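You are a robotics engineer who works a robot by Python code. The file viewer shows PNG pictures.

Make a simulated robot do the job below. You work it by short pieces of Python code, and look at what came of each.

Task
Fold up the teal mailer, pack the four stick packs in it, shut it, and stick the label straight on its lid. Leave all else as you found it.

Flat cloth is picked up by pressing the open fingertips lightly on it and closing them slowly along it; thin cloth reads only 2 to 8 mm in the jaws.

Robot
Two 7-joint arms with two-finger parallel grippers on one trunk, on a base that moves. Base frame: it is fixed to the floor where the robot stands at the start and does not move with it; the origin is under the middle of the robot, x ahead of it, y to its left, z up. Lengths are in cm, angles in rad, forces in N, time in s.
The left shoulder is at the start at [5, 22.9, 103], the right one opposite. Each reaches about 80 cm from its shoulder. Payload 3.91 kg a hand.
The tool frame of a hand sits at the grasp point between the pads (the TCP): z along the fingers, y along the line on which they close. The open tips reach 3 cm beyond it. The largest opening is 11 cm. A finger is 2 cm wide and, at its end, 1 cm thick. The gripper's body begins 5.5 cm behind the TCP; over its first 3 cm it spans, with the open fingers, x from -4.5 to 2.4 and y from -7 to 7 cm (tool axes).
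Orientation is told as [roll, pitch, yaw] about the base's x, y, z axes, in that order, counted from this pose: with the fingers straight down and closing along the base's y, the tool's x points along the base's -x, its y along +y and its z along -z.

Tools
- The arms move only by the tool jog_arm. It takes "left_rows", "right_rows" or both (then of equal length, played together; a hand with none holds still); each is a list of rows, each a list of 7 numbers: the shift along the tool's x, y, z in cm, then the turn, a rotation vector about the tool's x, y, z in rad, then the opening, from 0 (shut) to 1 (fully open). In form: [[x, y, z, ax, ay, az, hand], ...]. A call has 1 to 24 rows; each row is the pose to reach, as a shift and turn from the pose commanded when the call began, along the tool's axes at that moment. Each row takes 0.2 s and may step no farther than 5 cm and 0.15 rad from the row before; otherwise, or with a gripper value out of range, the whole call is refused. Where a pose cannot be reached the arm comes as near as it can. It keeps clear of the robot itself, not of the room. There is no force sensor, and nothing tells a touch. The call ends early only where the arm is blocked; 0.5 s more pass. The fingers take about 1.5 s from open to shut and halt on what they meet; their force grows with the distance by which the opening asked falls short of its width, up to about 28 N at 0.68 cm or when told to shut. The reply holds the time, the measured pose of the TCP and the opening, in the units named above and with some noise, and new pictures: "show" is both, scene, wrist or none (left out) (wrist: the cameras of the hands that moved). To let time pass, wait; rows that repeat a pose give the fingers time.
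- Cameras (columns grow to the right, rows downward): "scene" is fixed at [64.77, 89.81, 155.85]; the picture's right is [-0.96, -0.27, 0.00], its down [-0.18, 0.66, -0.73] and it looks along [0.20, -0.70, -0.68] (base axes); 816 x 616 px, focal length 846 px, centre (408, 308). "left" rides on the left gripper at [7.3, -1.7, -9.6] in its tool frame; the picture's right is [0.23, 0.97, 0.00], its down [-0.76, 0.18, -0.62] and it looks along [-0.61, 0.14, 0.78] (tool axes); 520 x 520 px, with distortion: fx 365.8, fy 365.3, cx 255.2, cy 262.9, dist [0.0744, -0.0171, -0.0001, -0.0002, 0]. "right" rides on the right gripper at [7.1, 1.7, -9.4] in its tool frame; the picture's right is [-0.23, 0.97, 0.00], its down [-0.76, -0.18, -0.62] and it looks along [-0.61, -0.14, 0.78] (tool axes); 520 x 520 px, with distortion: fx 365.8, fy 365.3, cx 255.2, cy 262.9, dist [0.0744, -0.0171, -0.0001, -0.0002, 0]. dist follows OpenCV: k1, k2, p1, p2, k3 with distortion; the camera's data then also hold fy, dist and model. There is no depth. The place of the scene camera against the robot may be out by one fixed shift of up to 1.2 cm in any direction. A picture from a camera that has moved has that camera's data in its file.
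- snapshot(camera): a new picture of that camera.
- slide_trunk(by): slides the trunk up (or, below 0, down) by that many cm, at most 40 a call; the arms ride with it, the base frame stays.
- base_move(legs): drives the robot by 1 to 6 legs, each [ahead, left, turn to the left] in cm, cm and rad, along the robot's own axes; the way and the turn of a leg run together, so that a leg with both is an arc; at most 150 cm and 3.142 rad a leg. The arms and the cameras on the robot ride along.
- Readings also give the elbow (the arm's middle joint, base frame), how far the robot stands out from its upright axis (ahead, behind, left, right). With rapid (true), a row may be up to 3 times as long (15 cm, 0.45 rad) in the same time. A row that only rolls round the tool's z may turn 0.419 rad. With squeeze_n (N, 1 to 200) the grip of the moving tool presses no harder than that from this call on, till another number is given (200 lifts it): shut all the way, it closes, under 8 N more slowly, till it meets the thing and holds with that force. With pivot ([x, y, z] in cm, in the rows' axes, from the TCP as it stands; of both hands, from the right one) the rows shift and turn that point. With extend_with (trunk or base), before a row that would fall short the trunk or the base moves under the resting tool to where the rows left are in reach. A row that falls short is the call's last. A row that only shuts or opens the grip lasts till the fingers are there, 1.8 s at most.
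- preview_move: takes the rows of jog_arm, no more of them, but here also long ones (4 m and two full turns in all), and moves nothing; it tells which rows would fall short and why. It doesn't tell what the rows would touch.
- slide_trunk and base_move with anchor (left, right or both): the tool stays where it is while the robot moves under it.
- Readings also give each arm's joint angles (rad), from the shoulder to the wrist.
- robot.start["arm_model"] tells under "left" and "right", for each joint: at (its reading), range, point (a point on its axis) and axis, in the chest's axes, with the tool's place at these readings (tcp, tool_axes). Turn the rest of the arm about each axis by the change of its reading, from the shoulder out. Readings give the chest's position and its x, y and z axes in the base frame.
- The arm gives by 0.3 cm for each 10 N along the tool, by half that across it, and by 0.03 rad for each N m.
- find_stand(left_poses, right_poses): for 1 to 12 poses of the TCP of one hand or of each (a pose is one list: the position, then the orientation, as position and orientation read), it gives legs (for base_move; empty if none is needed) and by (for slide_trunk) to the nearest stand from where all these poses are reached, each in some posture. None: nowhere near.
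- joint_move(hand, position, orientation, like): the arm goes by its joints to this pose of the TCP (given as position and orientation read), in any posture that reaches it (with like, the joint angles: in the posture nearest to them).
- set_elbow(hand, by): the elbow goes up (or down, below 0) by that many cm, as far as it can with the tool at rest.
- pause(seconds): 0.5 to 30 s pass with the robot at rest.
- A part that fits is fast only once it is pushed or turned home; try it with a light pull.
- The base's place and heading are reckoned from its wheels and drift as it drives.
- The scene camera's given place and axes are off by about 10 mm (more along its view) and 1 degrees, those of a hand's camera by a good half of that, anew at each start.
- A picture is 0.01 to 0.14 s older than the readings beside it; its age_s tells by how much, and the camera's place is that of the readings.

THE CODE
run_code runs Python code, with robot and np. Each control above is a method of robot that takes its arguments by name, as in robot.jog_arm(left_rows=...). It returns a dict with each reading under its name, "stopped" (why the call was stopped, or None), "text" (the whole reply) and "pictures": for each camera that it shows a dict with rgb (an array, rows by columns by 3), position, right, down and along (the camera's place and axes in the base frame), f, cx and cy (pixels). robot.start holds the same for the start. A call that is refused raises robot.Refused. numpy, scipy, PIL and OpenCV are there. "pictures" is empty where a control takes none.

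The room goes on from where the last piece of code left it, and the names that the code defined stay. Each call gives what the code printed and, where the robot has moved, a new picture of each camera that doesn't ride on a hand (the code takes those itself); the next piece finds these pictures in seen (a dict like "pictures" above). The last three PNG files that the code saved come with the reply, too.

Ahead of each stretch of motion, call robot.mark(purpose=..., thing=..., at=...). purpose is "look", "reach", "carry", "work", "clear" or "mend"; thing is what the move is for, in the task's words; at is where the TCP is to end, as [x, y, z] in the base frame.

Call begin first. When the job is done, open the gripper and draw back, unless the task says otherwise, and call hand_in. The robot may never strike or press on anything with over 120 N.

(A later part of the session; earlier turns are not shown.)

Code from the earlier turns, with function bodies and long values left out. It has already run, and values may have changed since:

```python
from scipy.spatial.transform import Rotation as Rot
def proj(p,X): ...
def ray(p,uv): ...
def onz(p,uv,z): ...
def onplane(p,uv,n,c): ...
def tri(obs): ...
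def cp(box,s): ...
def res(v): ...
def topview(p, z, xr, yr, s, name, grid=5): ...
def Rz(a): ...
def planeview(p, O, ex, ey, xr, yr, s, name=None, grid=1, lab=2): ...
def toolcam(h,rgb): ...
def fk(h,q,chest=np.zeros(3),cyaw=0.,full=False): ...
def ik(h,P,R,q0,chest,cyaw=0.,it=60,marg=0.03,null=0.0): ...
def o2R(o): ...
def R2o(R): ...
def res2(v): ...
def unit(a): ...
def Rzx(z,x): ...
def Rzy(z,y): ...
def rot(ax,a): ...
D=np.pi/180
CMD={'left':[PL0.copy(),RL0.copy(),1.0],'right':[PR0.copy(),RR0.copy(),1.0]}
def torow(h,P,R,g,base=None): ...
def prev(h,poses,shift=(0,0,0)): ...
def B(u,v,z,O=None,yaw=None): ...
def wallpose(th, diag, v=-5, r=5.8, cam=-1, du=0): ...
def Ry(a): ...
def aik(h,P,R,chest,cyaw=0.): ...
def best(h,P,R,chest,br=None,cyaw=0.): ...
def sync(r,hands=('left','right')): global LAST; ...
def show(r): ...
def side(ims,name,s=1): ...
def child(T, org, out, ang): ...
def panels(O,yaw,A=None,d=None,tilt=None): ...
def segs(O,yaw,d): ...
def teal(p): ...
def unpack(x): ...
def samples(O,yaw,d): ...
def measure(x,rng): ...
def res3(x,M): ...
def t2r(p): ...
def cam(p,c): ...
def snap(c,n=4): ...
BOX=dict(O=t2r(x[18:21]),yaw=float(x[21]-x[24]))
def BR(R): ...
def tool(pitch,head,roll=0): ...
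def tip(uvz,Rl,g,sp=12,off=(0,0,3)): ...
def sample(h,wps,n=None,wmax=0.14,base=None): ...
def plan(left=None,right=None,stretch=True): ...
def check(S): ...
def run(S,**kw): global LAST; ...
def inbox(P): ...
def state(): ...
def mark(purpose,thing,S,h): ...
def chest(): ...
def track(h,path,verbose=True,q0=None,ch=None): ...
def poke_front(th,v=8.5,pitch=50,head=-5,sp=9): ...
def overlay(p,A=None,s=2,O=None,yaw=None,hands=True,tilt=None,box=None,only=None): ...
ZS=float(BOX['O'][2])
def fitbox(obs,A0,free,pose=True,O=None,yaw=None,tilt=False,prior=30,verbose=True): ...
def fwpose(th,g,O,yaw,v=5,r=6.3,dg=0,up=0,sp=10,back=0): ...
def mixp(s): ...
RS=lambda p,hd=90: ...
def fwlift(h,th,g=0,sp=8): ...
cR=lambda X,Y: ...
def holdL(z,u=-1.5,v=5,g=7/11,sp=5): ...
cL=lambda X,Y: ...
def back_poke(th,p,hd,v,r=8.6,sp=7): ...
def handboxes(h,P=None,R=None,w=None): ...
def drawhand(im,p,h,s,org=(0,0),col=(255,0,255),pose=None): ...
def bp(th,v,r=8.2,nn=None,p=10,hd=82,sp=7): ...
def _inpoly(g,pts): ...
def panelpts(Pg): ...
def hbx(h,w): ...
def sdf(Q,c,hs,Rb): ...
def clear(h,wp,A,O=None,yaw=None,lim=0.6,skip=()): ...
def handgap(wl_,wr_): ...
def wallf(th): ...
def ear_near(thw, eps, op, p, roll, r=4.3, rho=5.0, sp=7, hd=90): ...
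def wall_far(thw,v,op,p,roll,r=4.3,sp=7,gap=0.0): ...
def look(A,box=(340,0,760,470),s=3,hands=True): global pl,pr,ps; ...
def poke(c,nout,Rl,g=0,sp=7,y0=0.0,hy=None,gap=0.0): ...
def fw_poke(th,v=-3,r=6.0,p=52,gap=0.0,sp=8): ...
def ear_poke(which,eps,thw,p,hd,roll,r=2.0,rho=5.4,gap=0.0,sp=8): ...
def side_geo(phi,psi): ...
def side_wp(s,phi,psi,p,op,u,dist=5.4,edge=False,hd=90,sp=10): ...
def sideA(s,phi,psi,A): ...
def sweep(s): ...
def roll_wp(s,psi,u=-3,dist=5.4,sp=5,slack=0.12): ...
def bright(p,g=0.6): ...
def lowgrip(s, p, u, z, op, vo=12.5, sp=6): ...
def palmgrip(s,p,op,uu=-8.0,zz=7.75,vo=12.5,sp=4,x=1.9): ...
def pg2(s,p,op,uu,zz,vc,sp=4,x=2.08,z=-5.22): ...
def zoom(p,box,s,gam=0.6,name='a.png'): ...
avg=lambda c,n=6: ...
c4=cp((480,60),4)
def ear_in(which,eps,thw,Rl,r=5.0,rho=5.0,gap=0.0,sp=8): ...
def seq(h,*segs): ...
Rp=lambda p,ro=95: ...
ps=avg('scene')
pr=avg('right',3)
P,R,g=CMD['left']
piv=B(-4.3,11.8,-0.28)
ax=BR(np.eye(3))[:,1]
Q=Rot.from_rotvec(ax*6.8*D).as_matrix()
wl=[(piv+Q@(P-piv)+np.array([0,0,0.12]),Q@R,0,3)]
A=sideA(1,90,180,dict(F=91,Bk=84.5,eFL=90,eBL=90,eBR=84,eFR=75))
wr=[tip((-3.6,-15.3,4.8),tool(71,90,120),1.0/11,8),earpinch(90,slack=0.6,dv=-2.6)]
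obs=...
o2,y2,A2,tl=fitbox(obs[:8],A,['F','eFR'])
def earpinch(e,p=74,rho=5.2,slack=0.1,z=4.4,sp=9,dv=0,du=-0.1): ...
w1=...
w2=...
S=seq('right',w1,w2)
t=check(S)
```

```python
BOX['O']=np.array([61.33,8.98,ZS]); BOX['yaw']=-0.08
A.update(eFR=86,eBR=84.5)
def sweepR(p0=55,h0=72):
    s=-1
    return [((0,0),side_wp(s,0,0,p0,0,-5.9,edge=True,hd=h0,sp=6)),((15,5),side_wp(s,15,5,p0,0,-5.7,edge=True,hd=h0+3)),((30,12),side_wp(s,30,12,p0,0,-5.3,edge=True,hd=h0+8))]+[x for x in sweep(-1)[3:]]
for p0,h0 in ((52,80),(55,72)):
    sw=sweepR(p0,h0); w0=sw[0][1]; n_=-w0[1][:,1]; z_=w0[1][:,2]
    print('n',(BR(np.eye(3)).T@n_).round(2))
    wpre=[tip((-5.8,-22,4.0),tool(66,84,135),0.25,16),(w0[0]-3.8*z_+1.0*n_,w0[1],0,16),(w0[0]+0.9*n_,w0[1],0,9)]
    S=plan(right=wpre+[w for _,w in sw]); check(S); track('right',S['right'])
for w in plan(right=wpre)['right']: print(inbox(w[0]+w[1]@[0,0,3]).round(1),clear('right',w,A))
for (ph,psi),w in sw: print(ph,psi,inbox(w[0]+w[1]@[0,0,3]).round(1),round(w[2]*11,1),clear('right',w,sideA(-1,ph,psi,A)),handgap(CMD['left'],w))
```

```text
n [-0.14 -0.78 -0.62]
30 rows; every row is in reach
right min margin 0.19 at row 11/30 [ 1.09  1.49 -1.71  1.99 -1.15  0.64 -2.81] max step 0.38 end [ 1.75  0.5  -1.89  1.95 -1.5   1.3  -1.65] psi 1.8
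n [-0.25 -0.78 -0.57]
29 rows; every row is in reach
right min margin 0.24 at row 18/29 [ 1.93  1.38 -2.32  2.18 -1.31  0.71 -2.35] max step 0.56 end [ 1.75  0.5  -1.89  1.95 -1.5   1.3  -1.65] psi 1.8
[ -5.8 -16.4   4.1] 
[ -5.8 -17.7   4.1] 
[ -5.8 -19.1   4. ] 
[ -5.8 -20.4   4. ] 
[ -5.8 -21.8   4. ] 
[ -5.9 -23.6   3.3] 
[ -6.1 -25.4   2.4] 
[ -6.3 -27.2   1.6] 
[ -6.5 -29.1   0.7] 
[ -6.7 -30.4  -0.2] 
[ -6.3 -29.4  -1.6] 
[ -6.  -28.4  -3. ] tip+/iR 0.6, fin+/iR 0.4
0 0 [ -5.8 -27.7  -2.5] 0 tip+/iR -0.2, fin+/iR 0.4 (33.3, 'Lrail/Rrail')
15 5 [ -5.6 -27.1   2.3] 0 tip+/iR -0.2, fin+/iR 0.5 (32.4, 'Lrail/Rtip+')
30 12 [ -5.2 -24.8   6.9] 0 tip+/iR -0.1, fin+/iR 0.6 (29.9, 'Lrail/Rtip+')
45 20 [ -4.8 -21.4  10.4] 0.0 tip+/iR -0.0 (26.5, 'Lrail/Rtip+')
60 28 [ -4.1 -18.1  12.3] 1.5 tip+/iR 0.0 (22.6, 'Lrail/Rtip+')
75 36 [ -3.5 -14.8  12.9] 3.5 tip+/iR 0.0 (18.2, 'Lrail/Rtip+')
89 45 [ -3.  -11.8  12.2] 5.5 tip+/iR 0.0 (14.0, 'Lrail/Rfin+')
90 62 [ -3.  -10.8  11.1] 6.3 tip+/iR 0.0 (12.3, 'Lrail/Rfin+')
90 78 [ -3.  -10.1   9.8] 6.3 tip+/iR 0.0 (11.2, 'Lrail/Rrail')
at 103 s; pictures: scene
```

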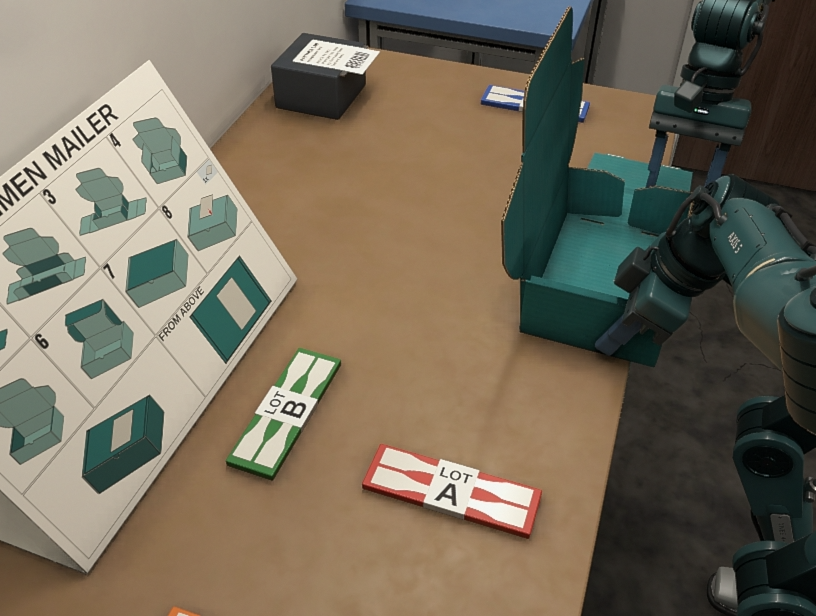

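```python
sw=sweepR(54,75); w0=sw[0][1]; n_=-w0[1][:,1]; z_=w0[1][:,2]
wpre=[tip((-5.8,-22,4.0),tool(66,84,135),0.25,16),(w0[0]-3.8*z_+1.0*n_,w0[1],0,16),(w0[0]+0.9*n_,w0[1],0,9)]
S=plan(right=wpre); t=check(S); assert 'every row' in t
mark('reach','teal mailer: right side wall',S,'right'); r=run(S)
assert not r['stopped']
S=plan(right=[w for _,w in sw[:4]]); t=check(S); assert 'every row' in t
mark('work','teal mailer: right side wall',S,'right'); r=run(S)
look(sideA(-1,45,20,A),box=(460,20,780,400),s=4)
```

```text
13 rows; every row is in reach
left tip(box) [-1.92 11.73  1.14] err [0.16 0.1  0.33] [ 0.    -0.004 -0.001] w 0.88 q [ 1.46  0.74 -1.96  2.14  0.81 -1.2   1.54]
right tip(box) [ -5.81 -28.25  -3.09] err [ 0.2   0.13 -0.08] [ 0.004  0.006 -0.004] w 0.0 q [ 0.9   1.41 -1.58  2.01 -1.4   0.54 -2.51]
t 106.4 chest [18.19, 6.99, 121.35]
9 rows; every row is in reach
left tip(box) [-1.74 11.87  1.22] err [0.36 0.22 0.41] [-0.006 -0.003  0.011] w 0.88 q [ 1.46  0.74 -1.96  2.14  0.8  -1.19  1.55]
right tip(box) [ -4.59 -21.41  10.41] err [ 0.21 -0.04  0.01] [-0.003 -0.001 -0.007] w 0.0 q [ 1.24  1.3  -1.42  2.17 -1.4   1.03 -2.25]
t 108.5 chest [18.26, 6.94, 121.56]
at 109 s; pictures: scene, a.png, b.png
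```

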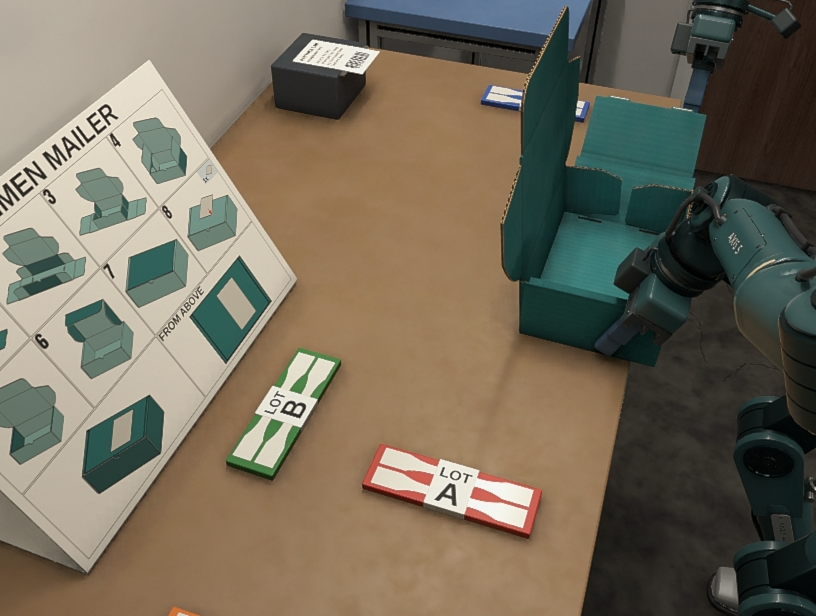

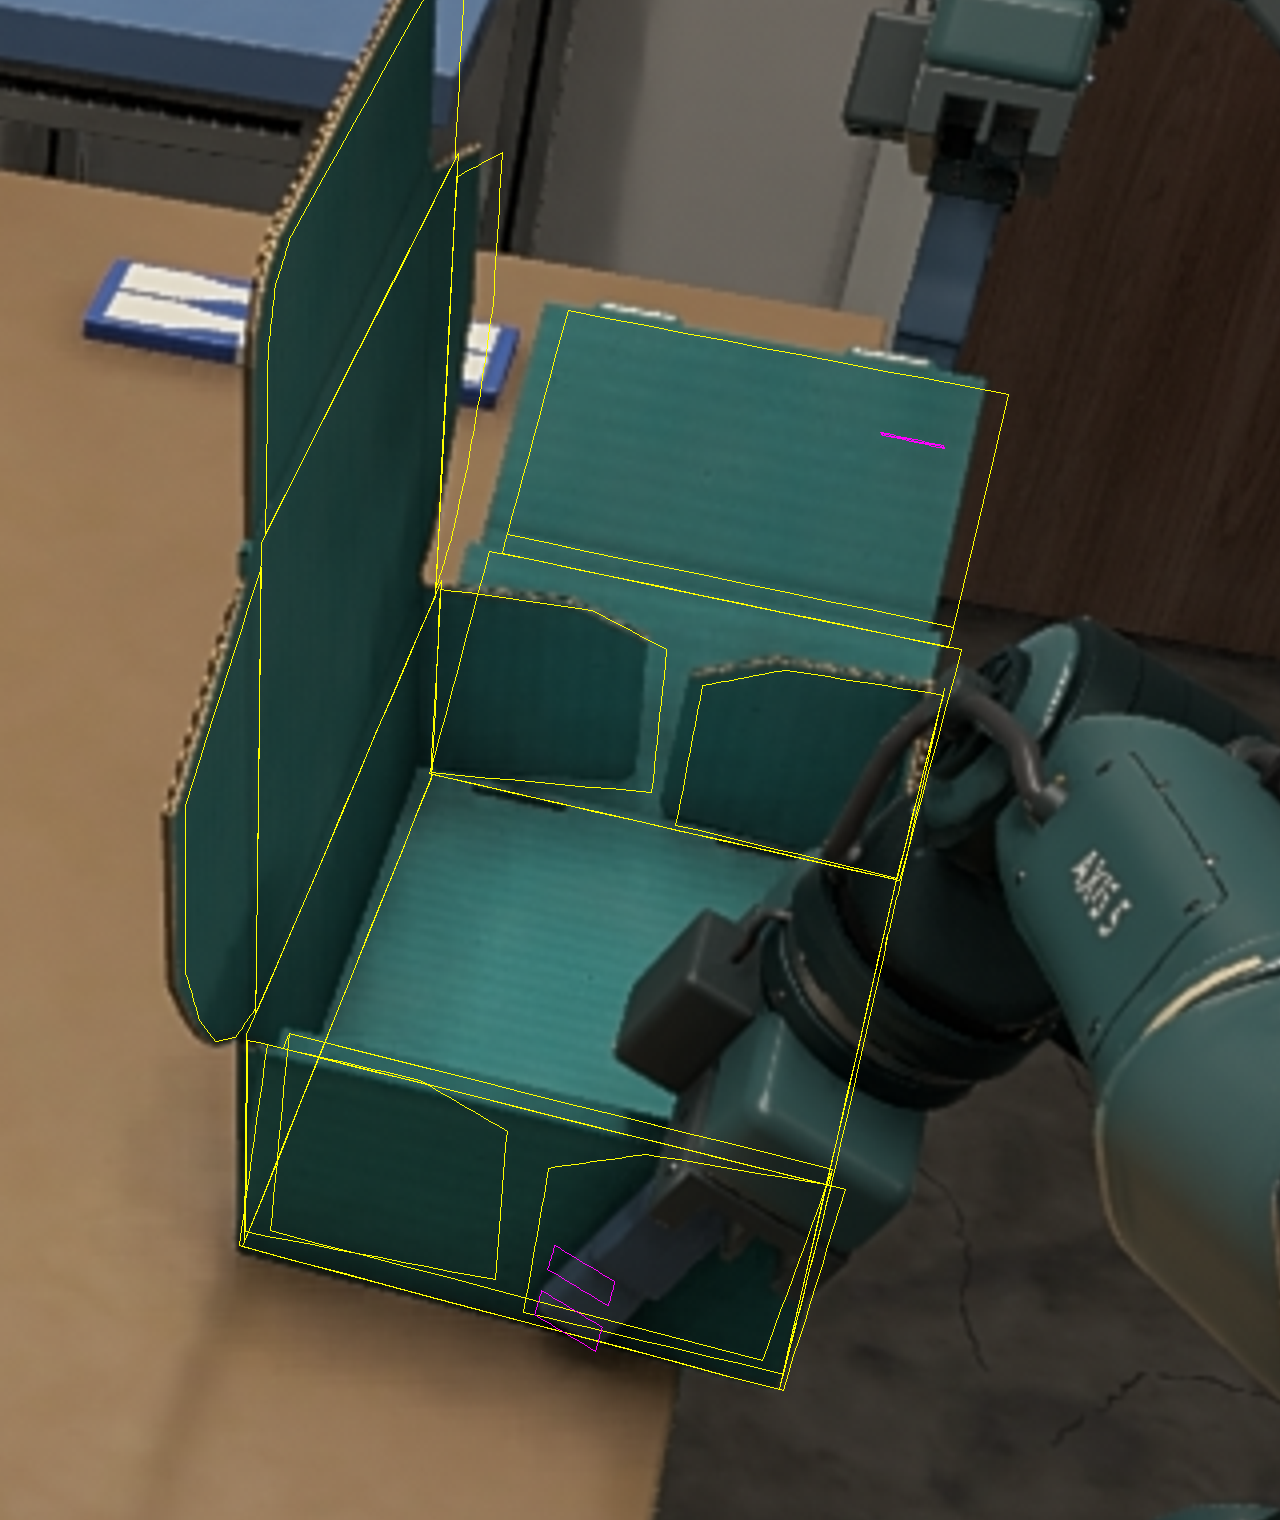

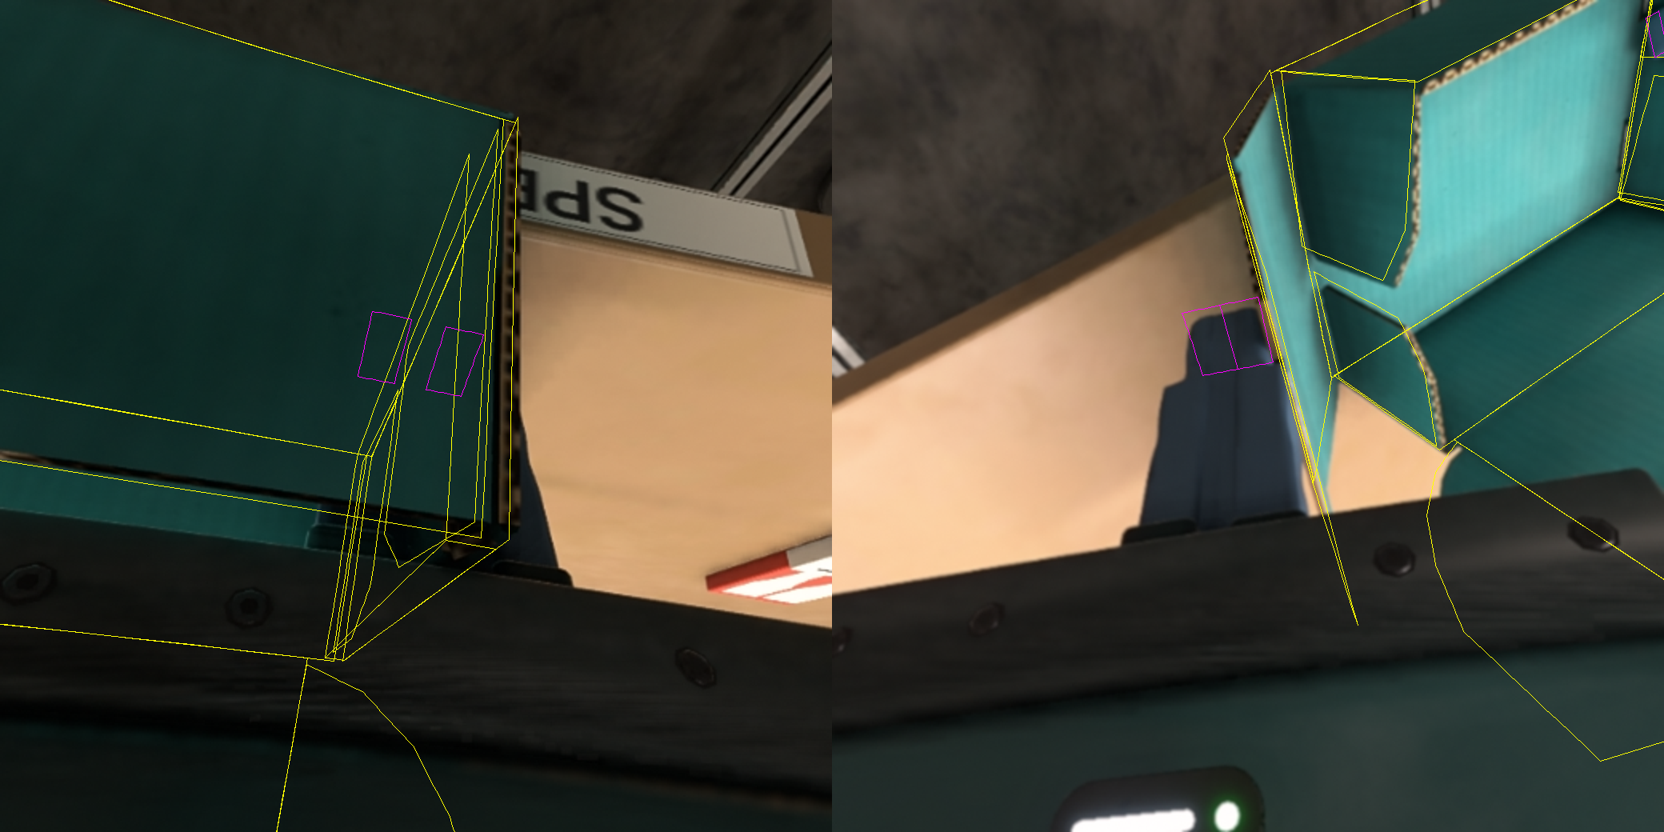

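```python
BOX['O']=np.array([61.7,8.98,ZS]); BOX['yaw']=-0.062
s_=-1
w=[side_wp(s_,60,28,66,1.5,-4.8),side_wp(s_,75,36,74,3.5,-4.3),side_wp(s_,89,45,82,5.5,-3.9,sp=8),side_wp(s_,90,62,87,6.3,-3.6,sp=7),side_wp(s_,90,78,90,6.3,-3.4,sp=7)]
S=plan(right=w); t=check(S); assert 'every row' in t
mark('work','teal mailer: right side wall',S,'right'); r=run(S)
look(sideA(-1,90,78,A),box=(460,20,780,400),s=4)
```

```text
9 rows; every row is in reach
left tip(box) [-1.89 11.85  1.22] err [0.36 0.17 0.41] [ 0.004 -0.004  0.009] w 0.88 q [ 1.46  0.73 -1.96  2.14  0.81 -1.2   1.55]
right tip(box) [-3.26 -9.99  9.9 ] err [0.15 0.1  0.1 ] [0.001 0.001 0.002] w 6.28 q [ 1.49  0.54 -1.59  1.94 -1.65  1.54 -1.68]
t 110.7 chest [18.08, 6.92, 121.41]
at 111 s; pictures: scene, a.png, b.png
```

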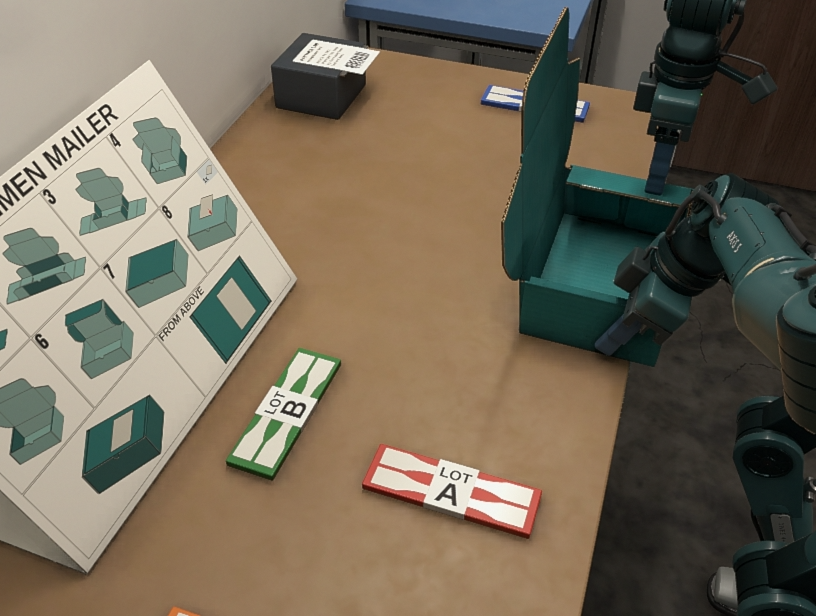

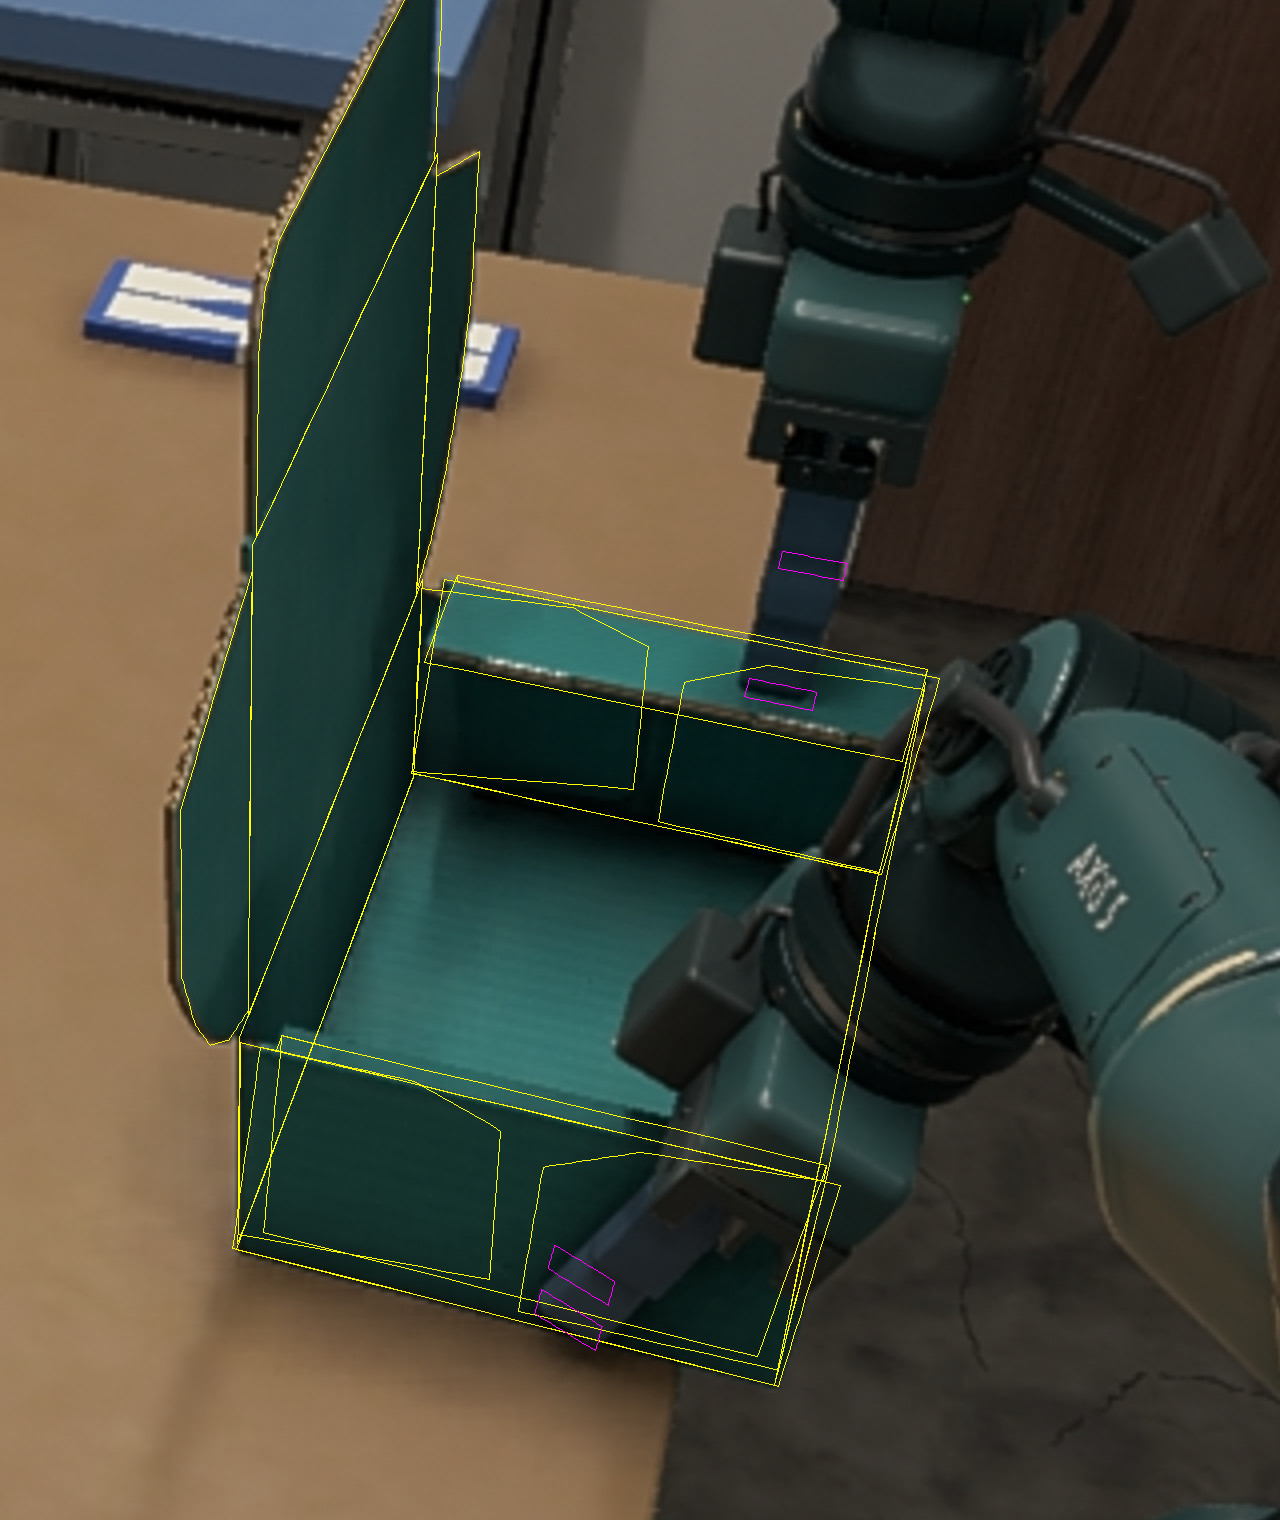

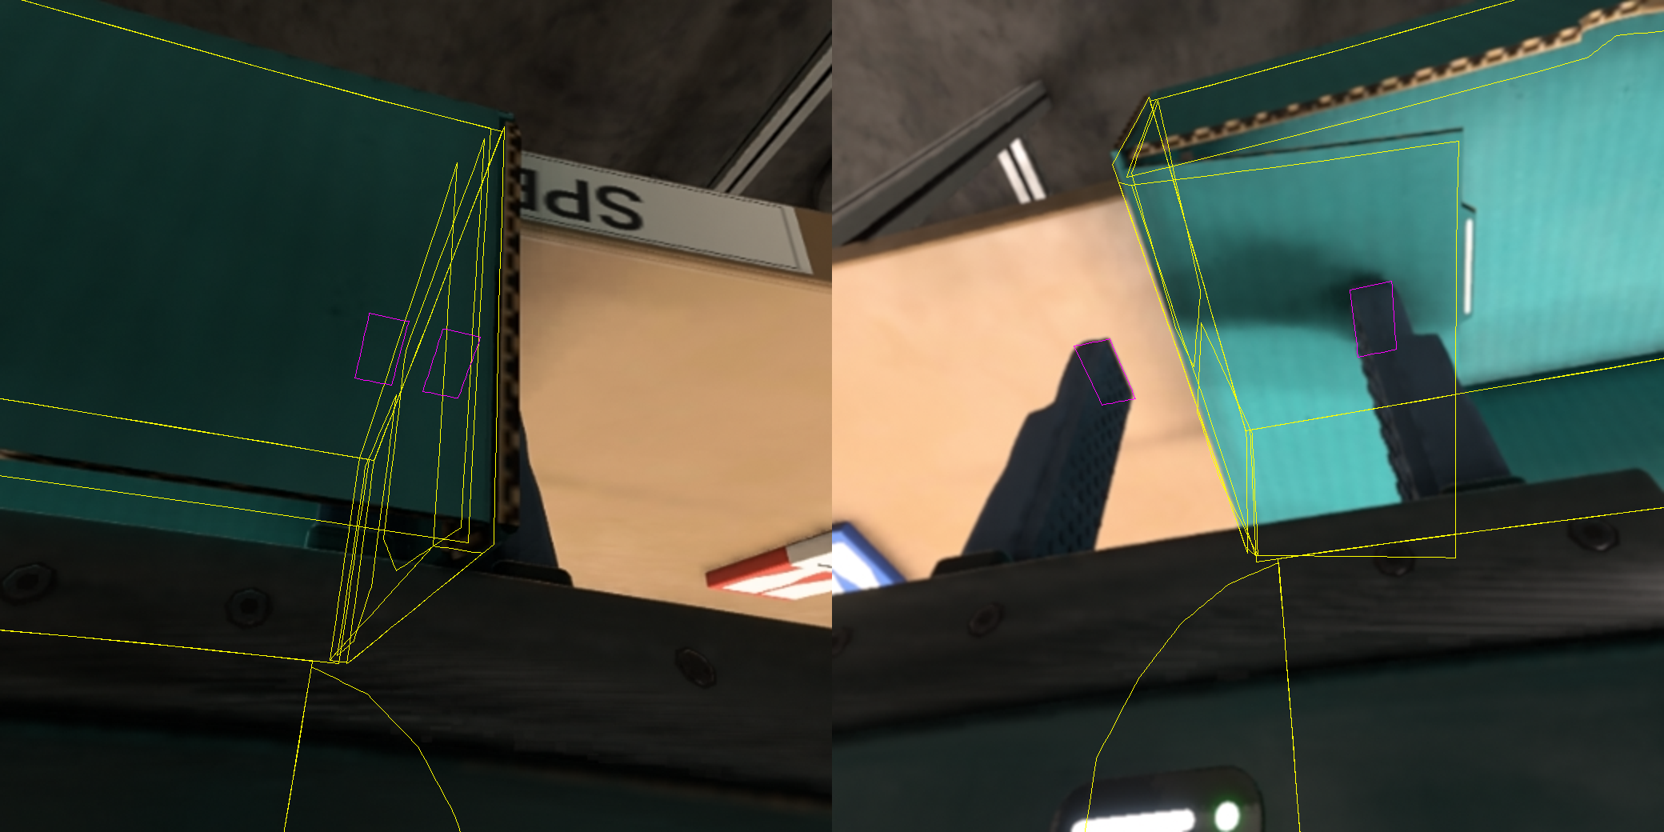

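```python
BOX['O']=np.array([61.5,8.97,ZS]); BOX['yaw']=-0.064
def roll2(s,psi,p,u,dist=5.4,slack=0.15,sp=5):
    b=psi*D; e=np.array([12.07-0.65*np.sin(b/2),7.64+0.65*np.cos(b/2)])
    c_=e+dist*np.array([-np.sin(b),np.cos(b)])+0.14*np.array([np.cos(b),np.sin(b)])
    vo=12.21+slack; op=vo-c_[0]
    return lowgrip(s,p,u,c_[1],op,vo=vo,sp=sp)
pl_=[(95,83,-3.9,5.4,0.75),(115,73,-3.8,5.4,0.45),(135,65,-3.6,5.4,0.25),(152,60,-3.4,5.5,0.15),(168,60,-3.4,5.7,0.1),(179,60,-3.4,5.8,0.05)]
ww=[roll2(-1,*x) for x in pl_]
S=plan(right=ww); t=check(S); track('right',S['right'])
for x,w in zip(pl_,ww): print(x[0],inbox(w[0]+w[1]@[0,0,3]).round(1),round(w[2]*11,1),clear('right',w,sideA(-1,90,x[0],dict(A,eFR=90,eBR=90,F=90))),handgap(CMD['left'],w))
S=plan(right=ww[:4]); t=check(S); assert 'every row' in t
mark('work','teal mailer: right inner wall',S,'right'); r=run(S)
A.update(eFR=90,eBR=90,F=90); look(sideA(-1,90,152,A),box=(460,20,780,400),s=4)
```

```text
9 rows; every row is in reach
right min margin 0.31 at row 9/9 [ 1.32  0.58 -1.84  2.21 -2.5   1.5  -1.31] max step 0.13 end [ 1.32  0.58 -1.84  2.21 -2.5   1.5  -1.31] psi 1.6
95 [-2.9 -9.6  7.9] 6.8 tip+/iR -0.2 (10.2, 'Lrail/Rrail')
115 [-2.9 -9.6  6.2] 6.1 tip-/oR 0.3, tip-/sR 0.4, tip+/iR -0.1 (10.1, 'Lrail/Rrail')
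135 [ -2.7 -10.    4.6] 4.9 tip-/eFR 0.4, fin-/eFR 0.4, tip-/oR 0.1, fin-/oR 0.1, tip-/sR 0.3, fin-/sR 0.2, tip+/iR -0.1 (10.5, 'Lrail/Rrail')
152 [ -2.6 -10.5   3.6] 3.6 tip-/eFR 0.3, fin-/eFR 0.3, tip-/oR 0.0, fin-/oR 0.0, fin-/sR 0.1, tip+/iR -0.1 (11.1, 'Lrail/Rrail')
168 [ -2.6 -11.2   2.7] 2.2 tip-/eFR 0.3, fin-/eFR 0.3, tip-/oR -0.0, fin-/oR -0.0, fin-/sR 0.1, tip+/iR -0.1, fin+/iR 0.3 (11.7, 'Lrail/Rrail')
179 [ -2.6 -11.7   2.4] 1.1 tip-/eFR 0.2, fin-/eFR 0.2, tip+/eFR 0.6, fin+/eFR 0.6, tip-/oR -0.1, fin-/oR -0.1, fin-/sR 0.0, fin+/sR 0.1, tip+/iR -0.1, fin+/iR -0.1 (12.2, 'Lrail/Rrail')
7 rows; every row is in reach
left tip(box) [-1.72 11.89  1.22] err [0.36 0.2  0.41] [ 0.002 -0.002  0.005] w 0.88 q [ 1.46  0.74 -1.96  2.14  0.81 -1.2   1.55]
right tip(box) [ -2.39 -10.53   3.6 ] err [ 0.17 -0.    0.05] [ 0.005 -0.001 -0.001] w 3.62 q [ 1.39  0.53 -1.86  2.2  -2.44  1.5  -1.26]
t 112.8 chest [18.09, 6.94, 121.4]
at 113 s; pictures: scene, a.png, b.png
```

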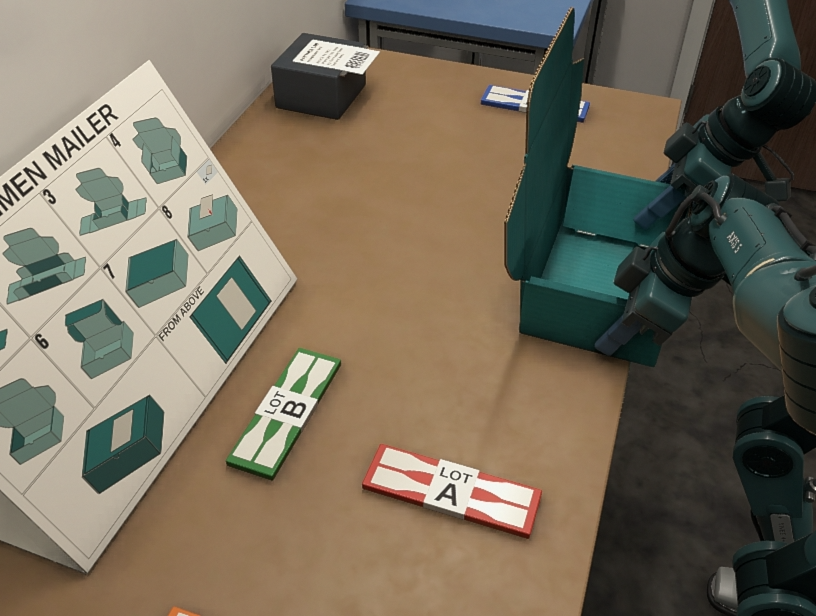

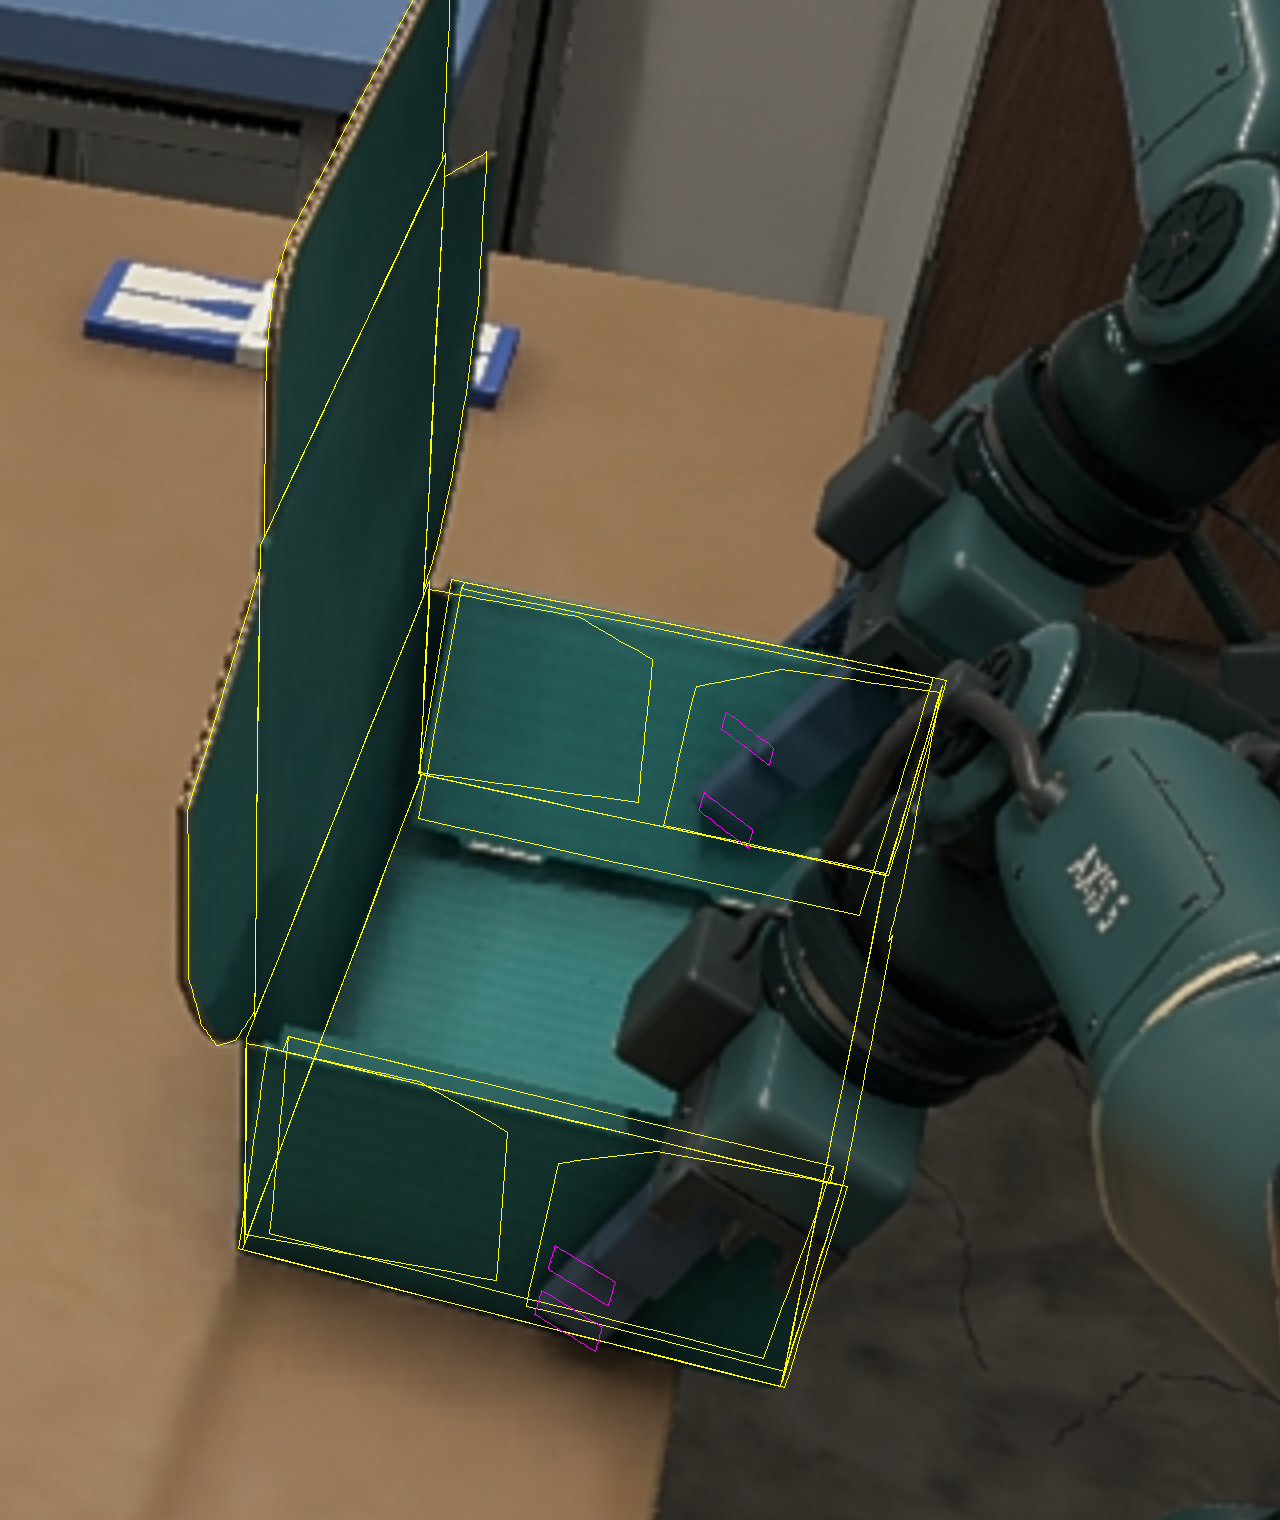

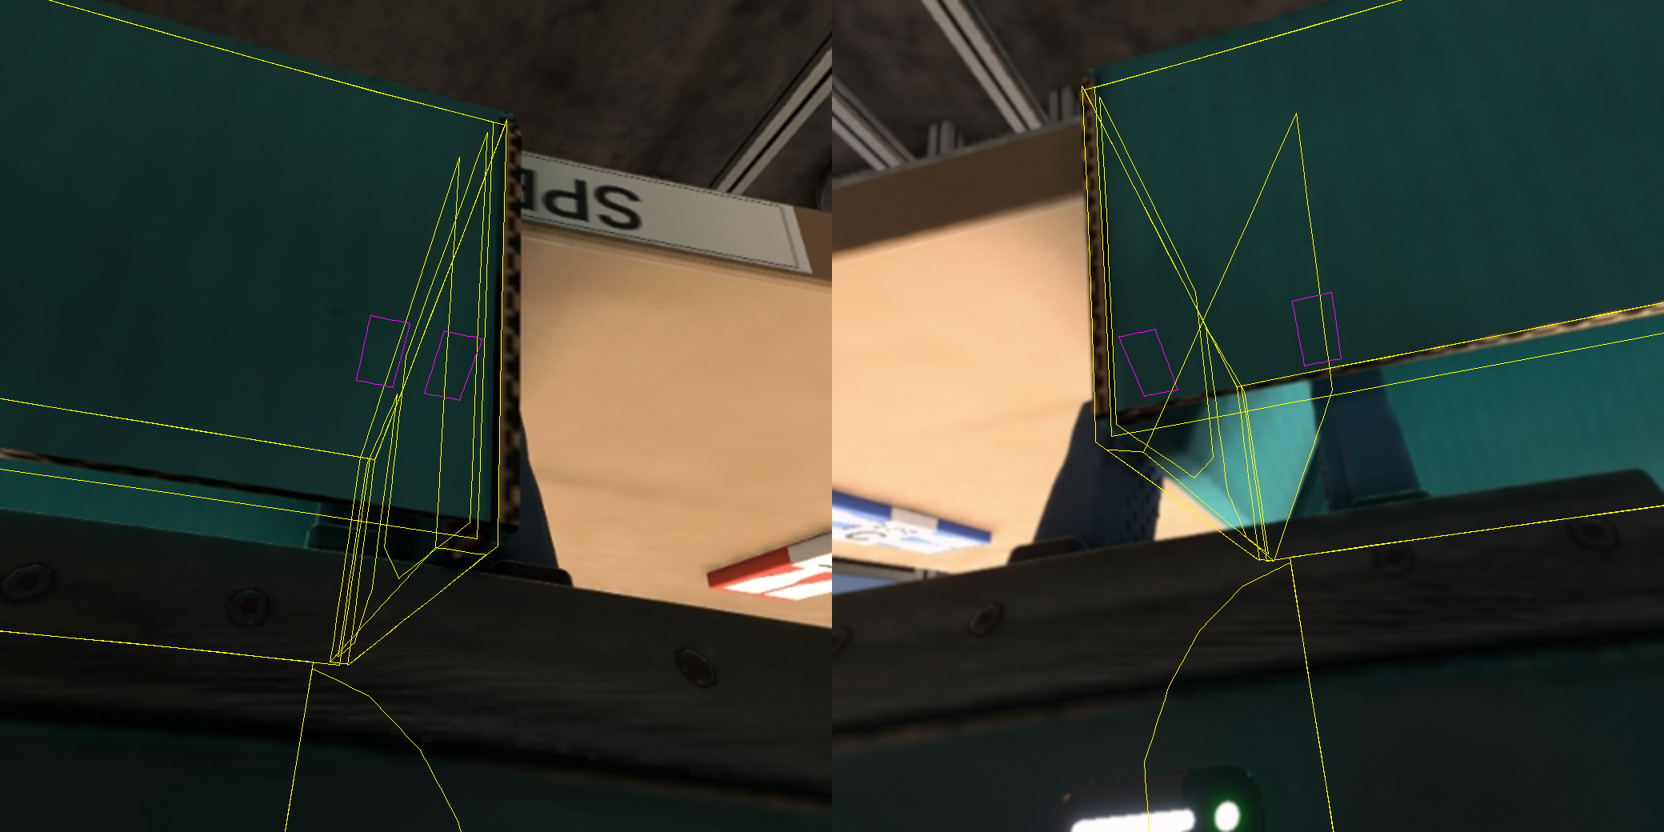

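```python
S=plan(right=ww[4:]+[(ww[5][0],ww[5][1],0,4,0.2)]); t=check(S); assert 'every row' in t
mark('work','teal mailer: right inner wall',S,'right'); r=run(S)
print('click' in r['text'])
ps=avg('scene'); zoom(ps,(555,150,695,270),10,0.6,'c.png'); im0=ps
look(sideA(-1,90,180,A),box=(460,20,780,400),s=3)
```

```text
3 rows; every row is in reach
left tip(box) [-1.73 11.87  1.22] err [0.35 0.18 0.41] [ 0.002 -0.002  0.006] w 0.88 q [ 1.46  0.73 -1.96  2.14  0.81 -1.2   1.55]
right tip(box) [ -2.43 -11.32   3.  ] err [0.13 0.32 0.6 ] [ 0.027 -0.008  0.   ] w 1.72 q [ 1.37  0.57 -1.88  2.22 -2.49  1.46 -1.26]
t 114.0 chest [18.04, 6.97, 121.41]
False
at 114 s; pictures: scene, c.png, a.png, b.png
```

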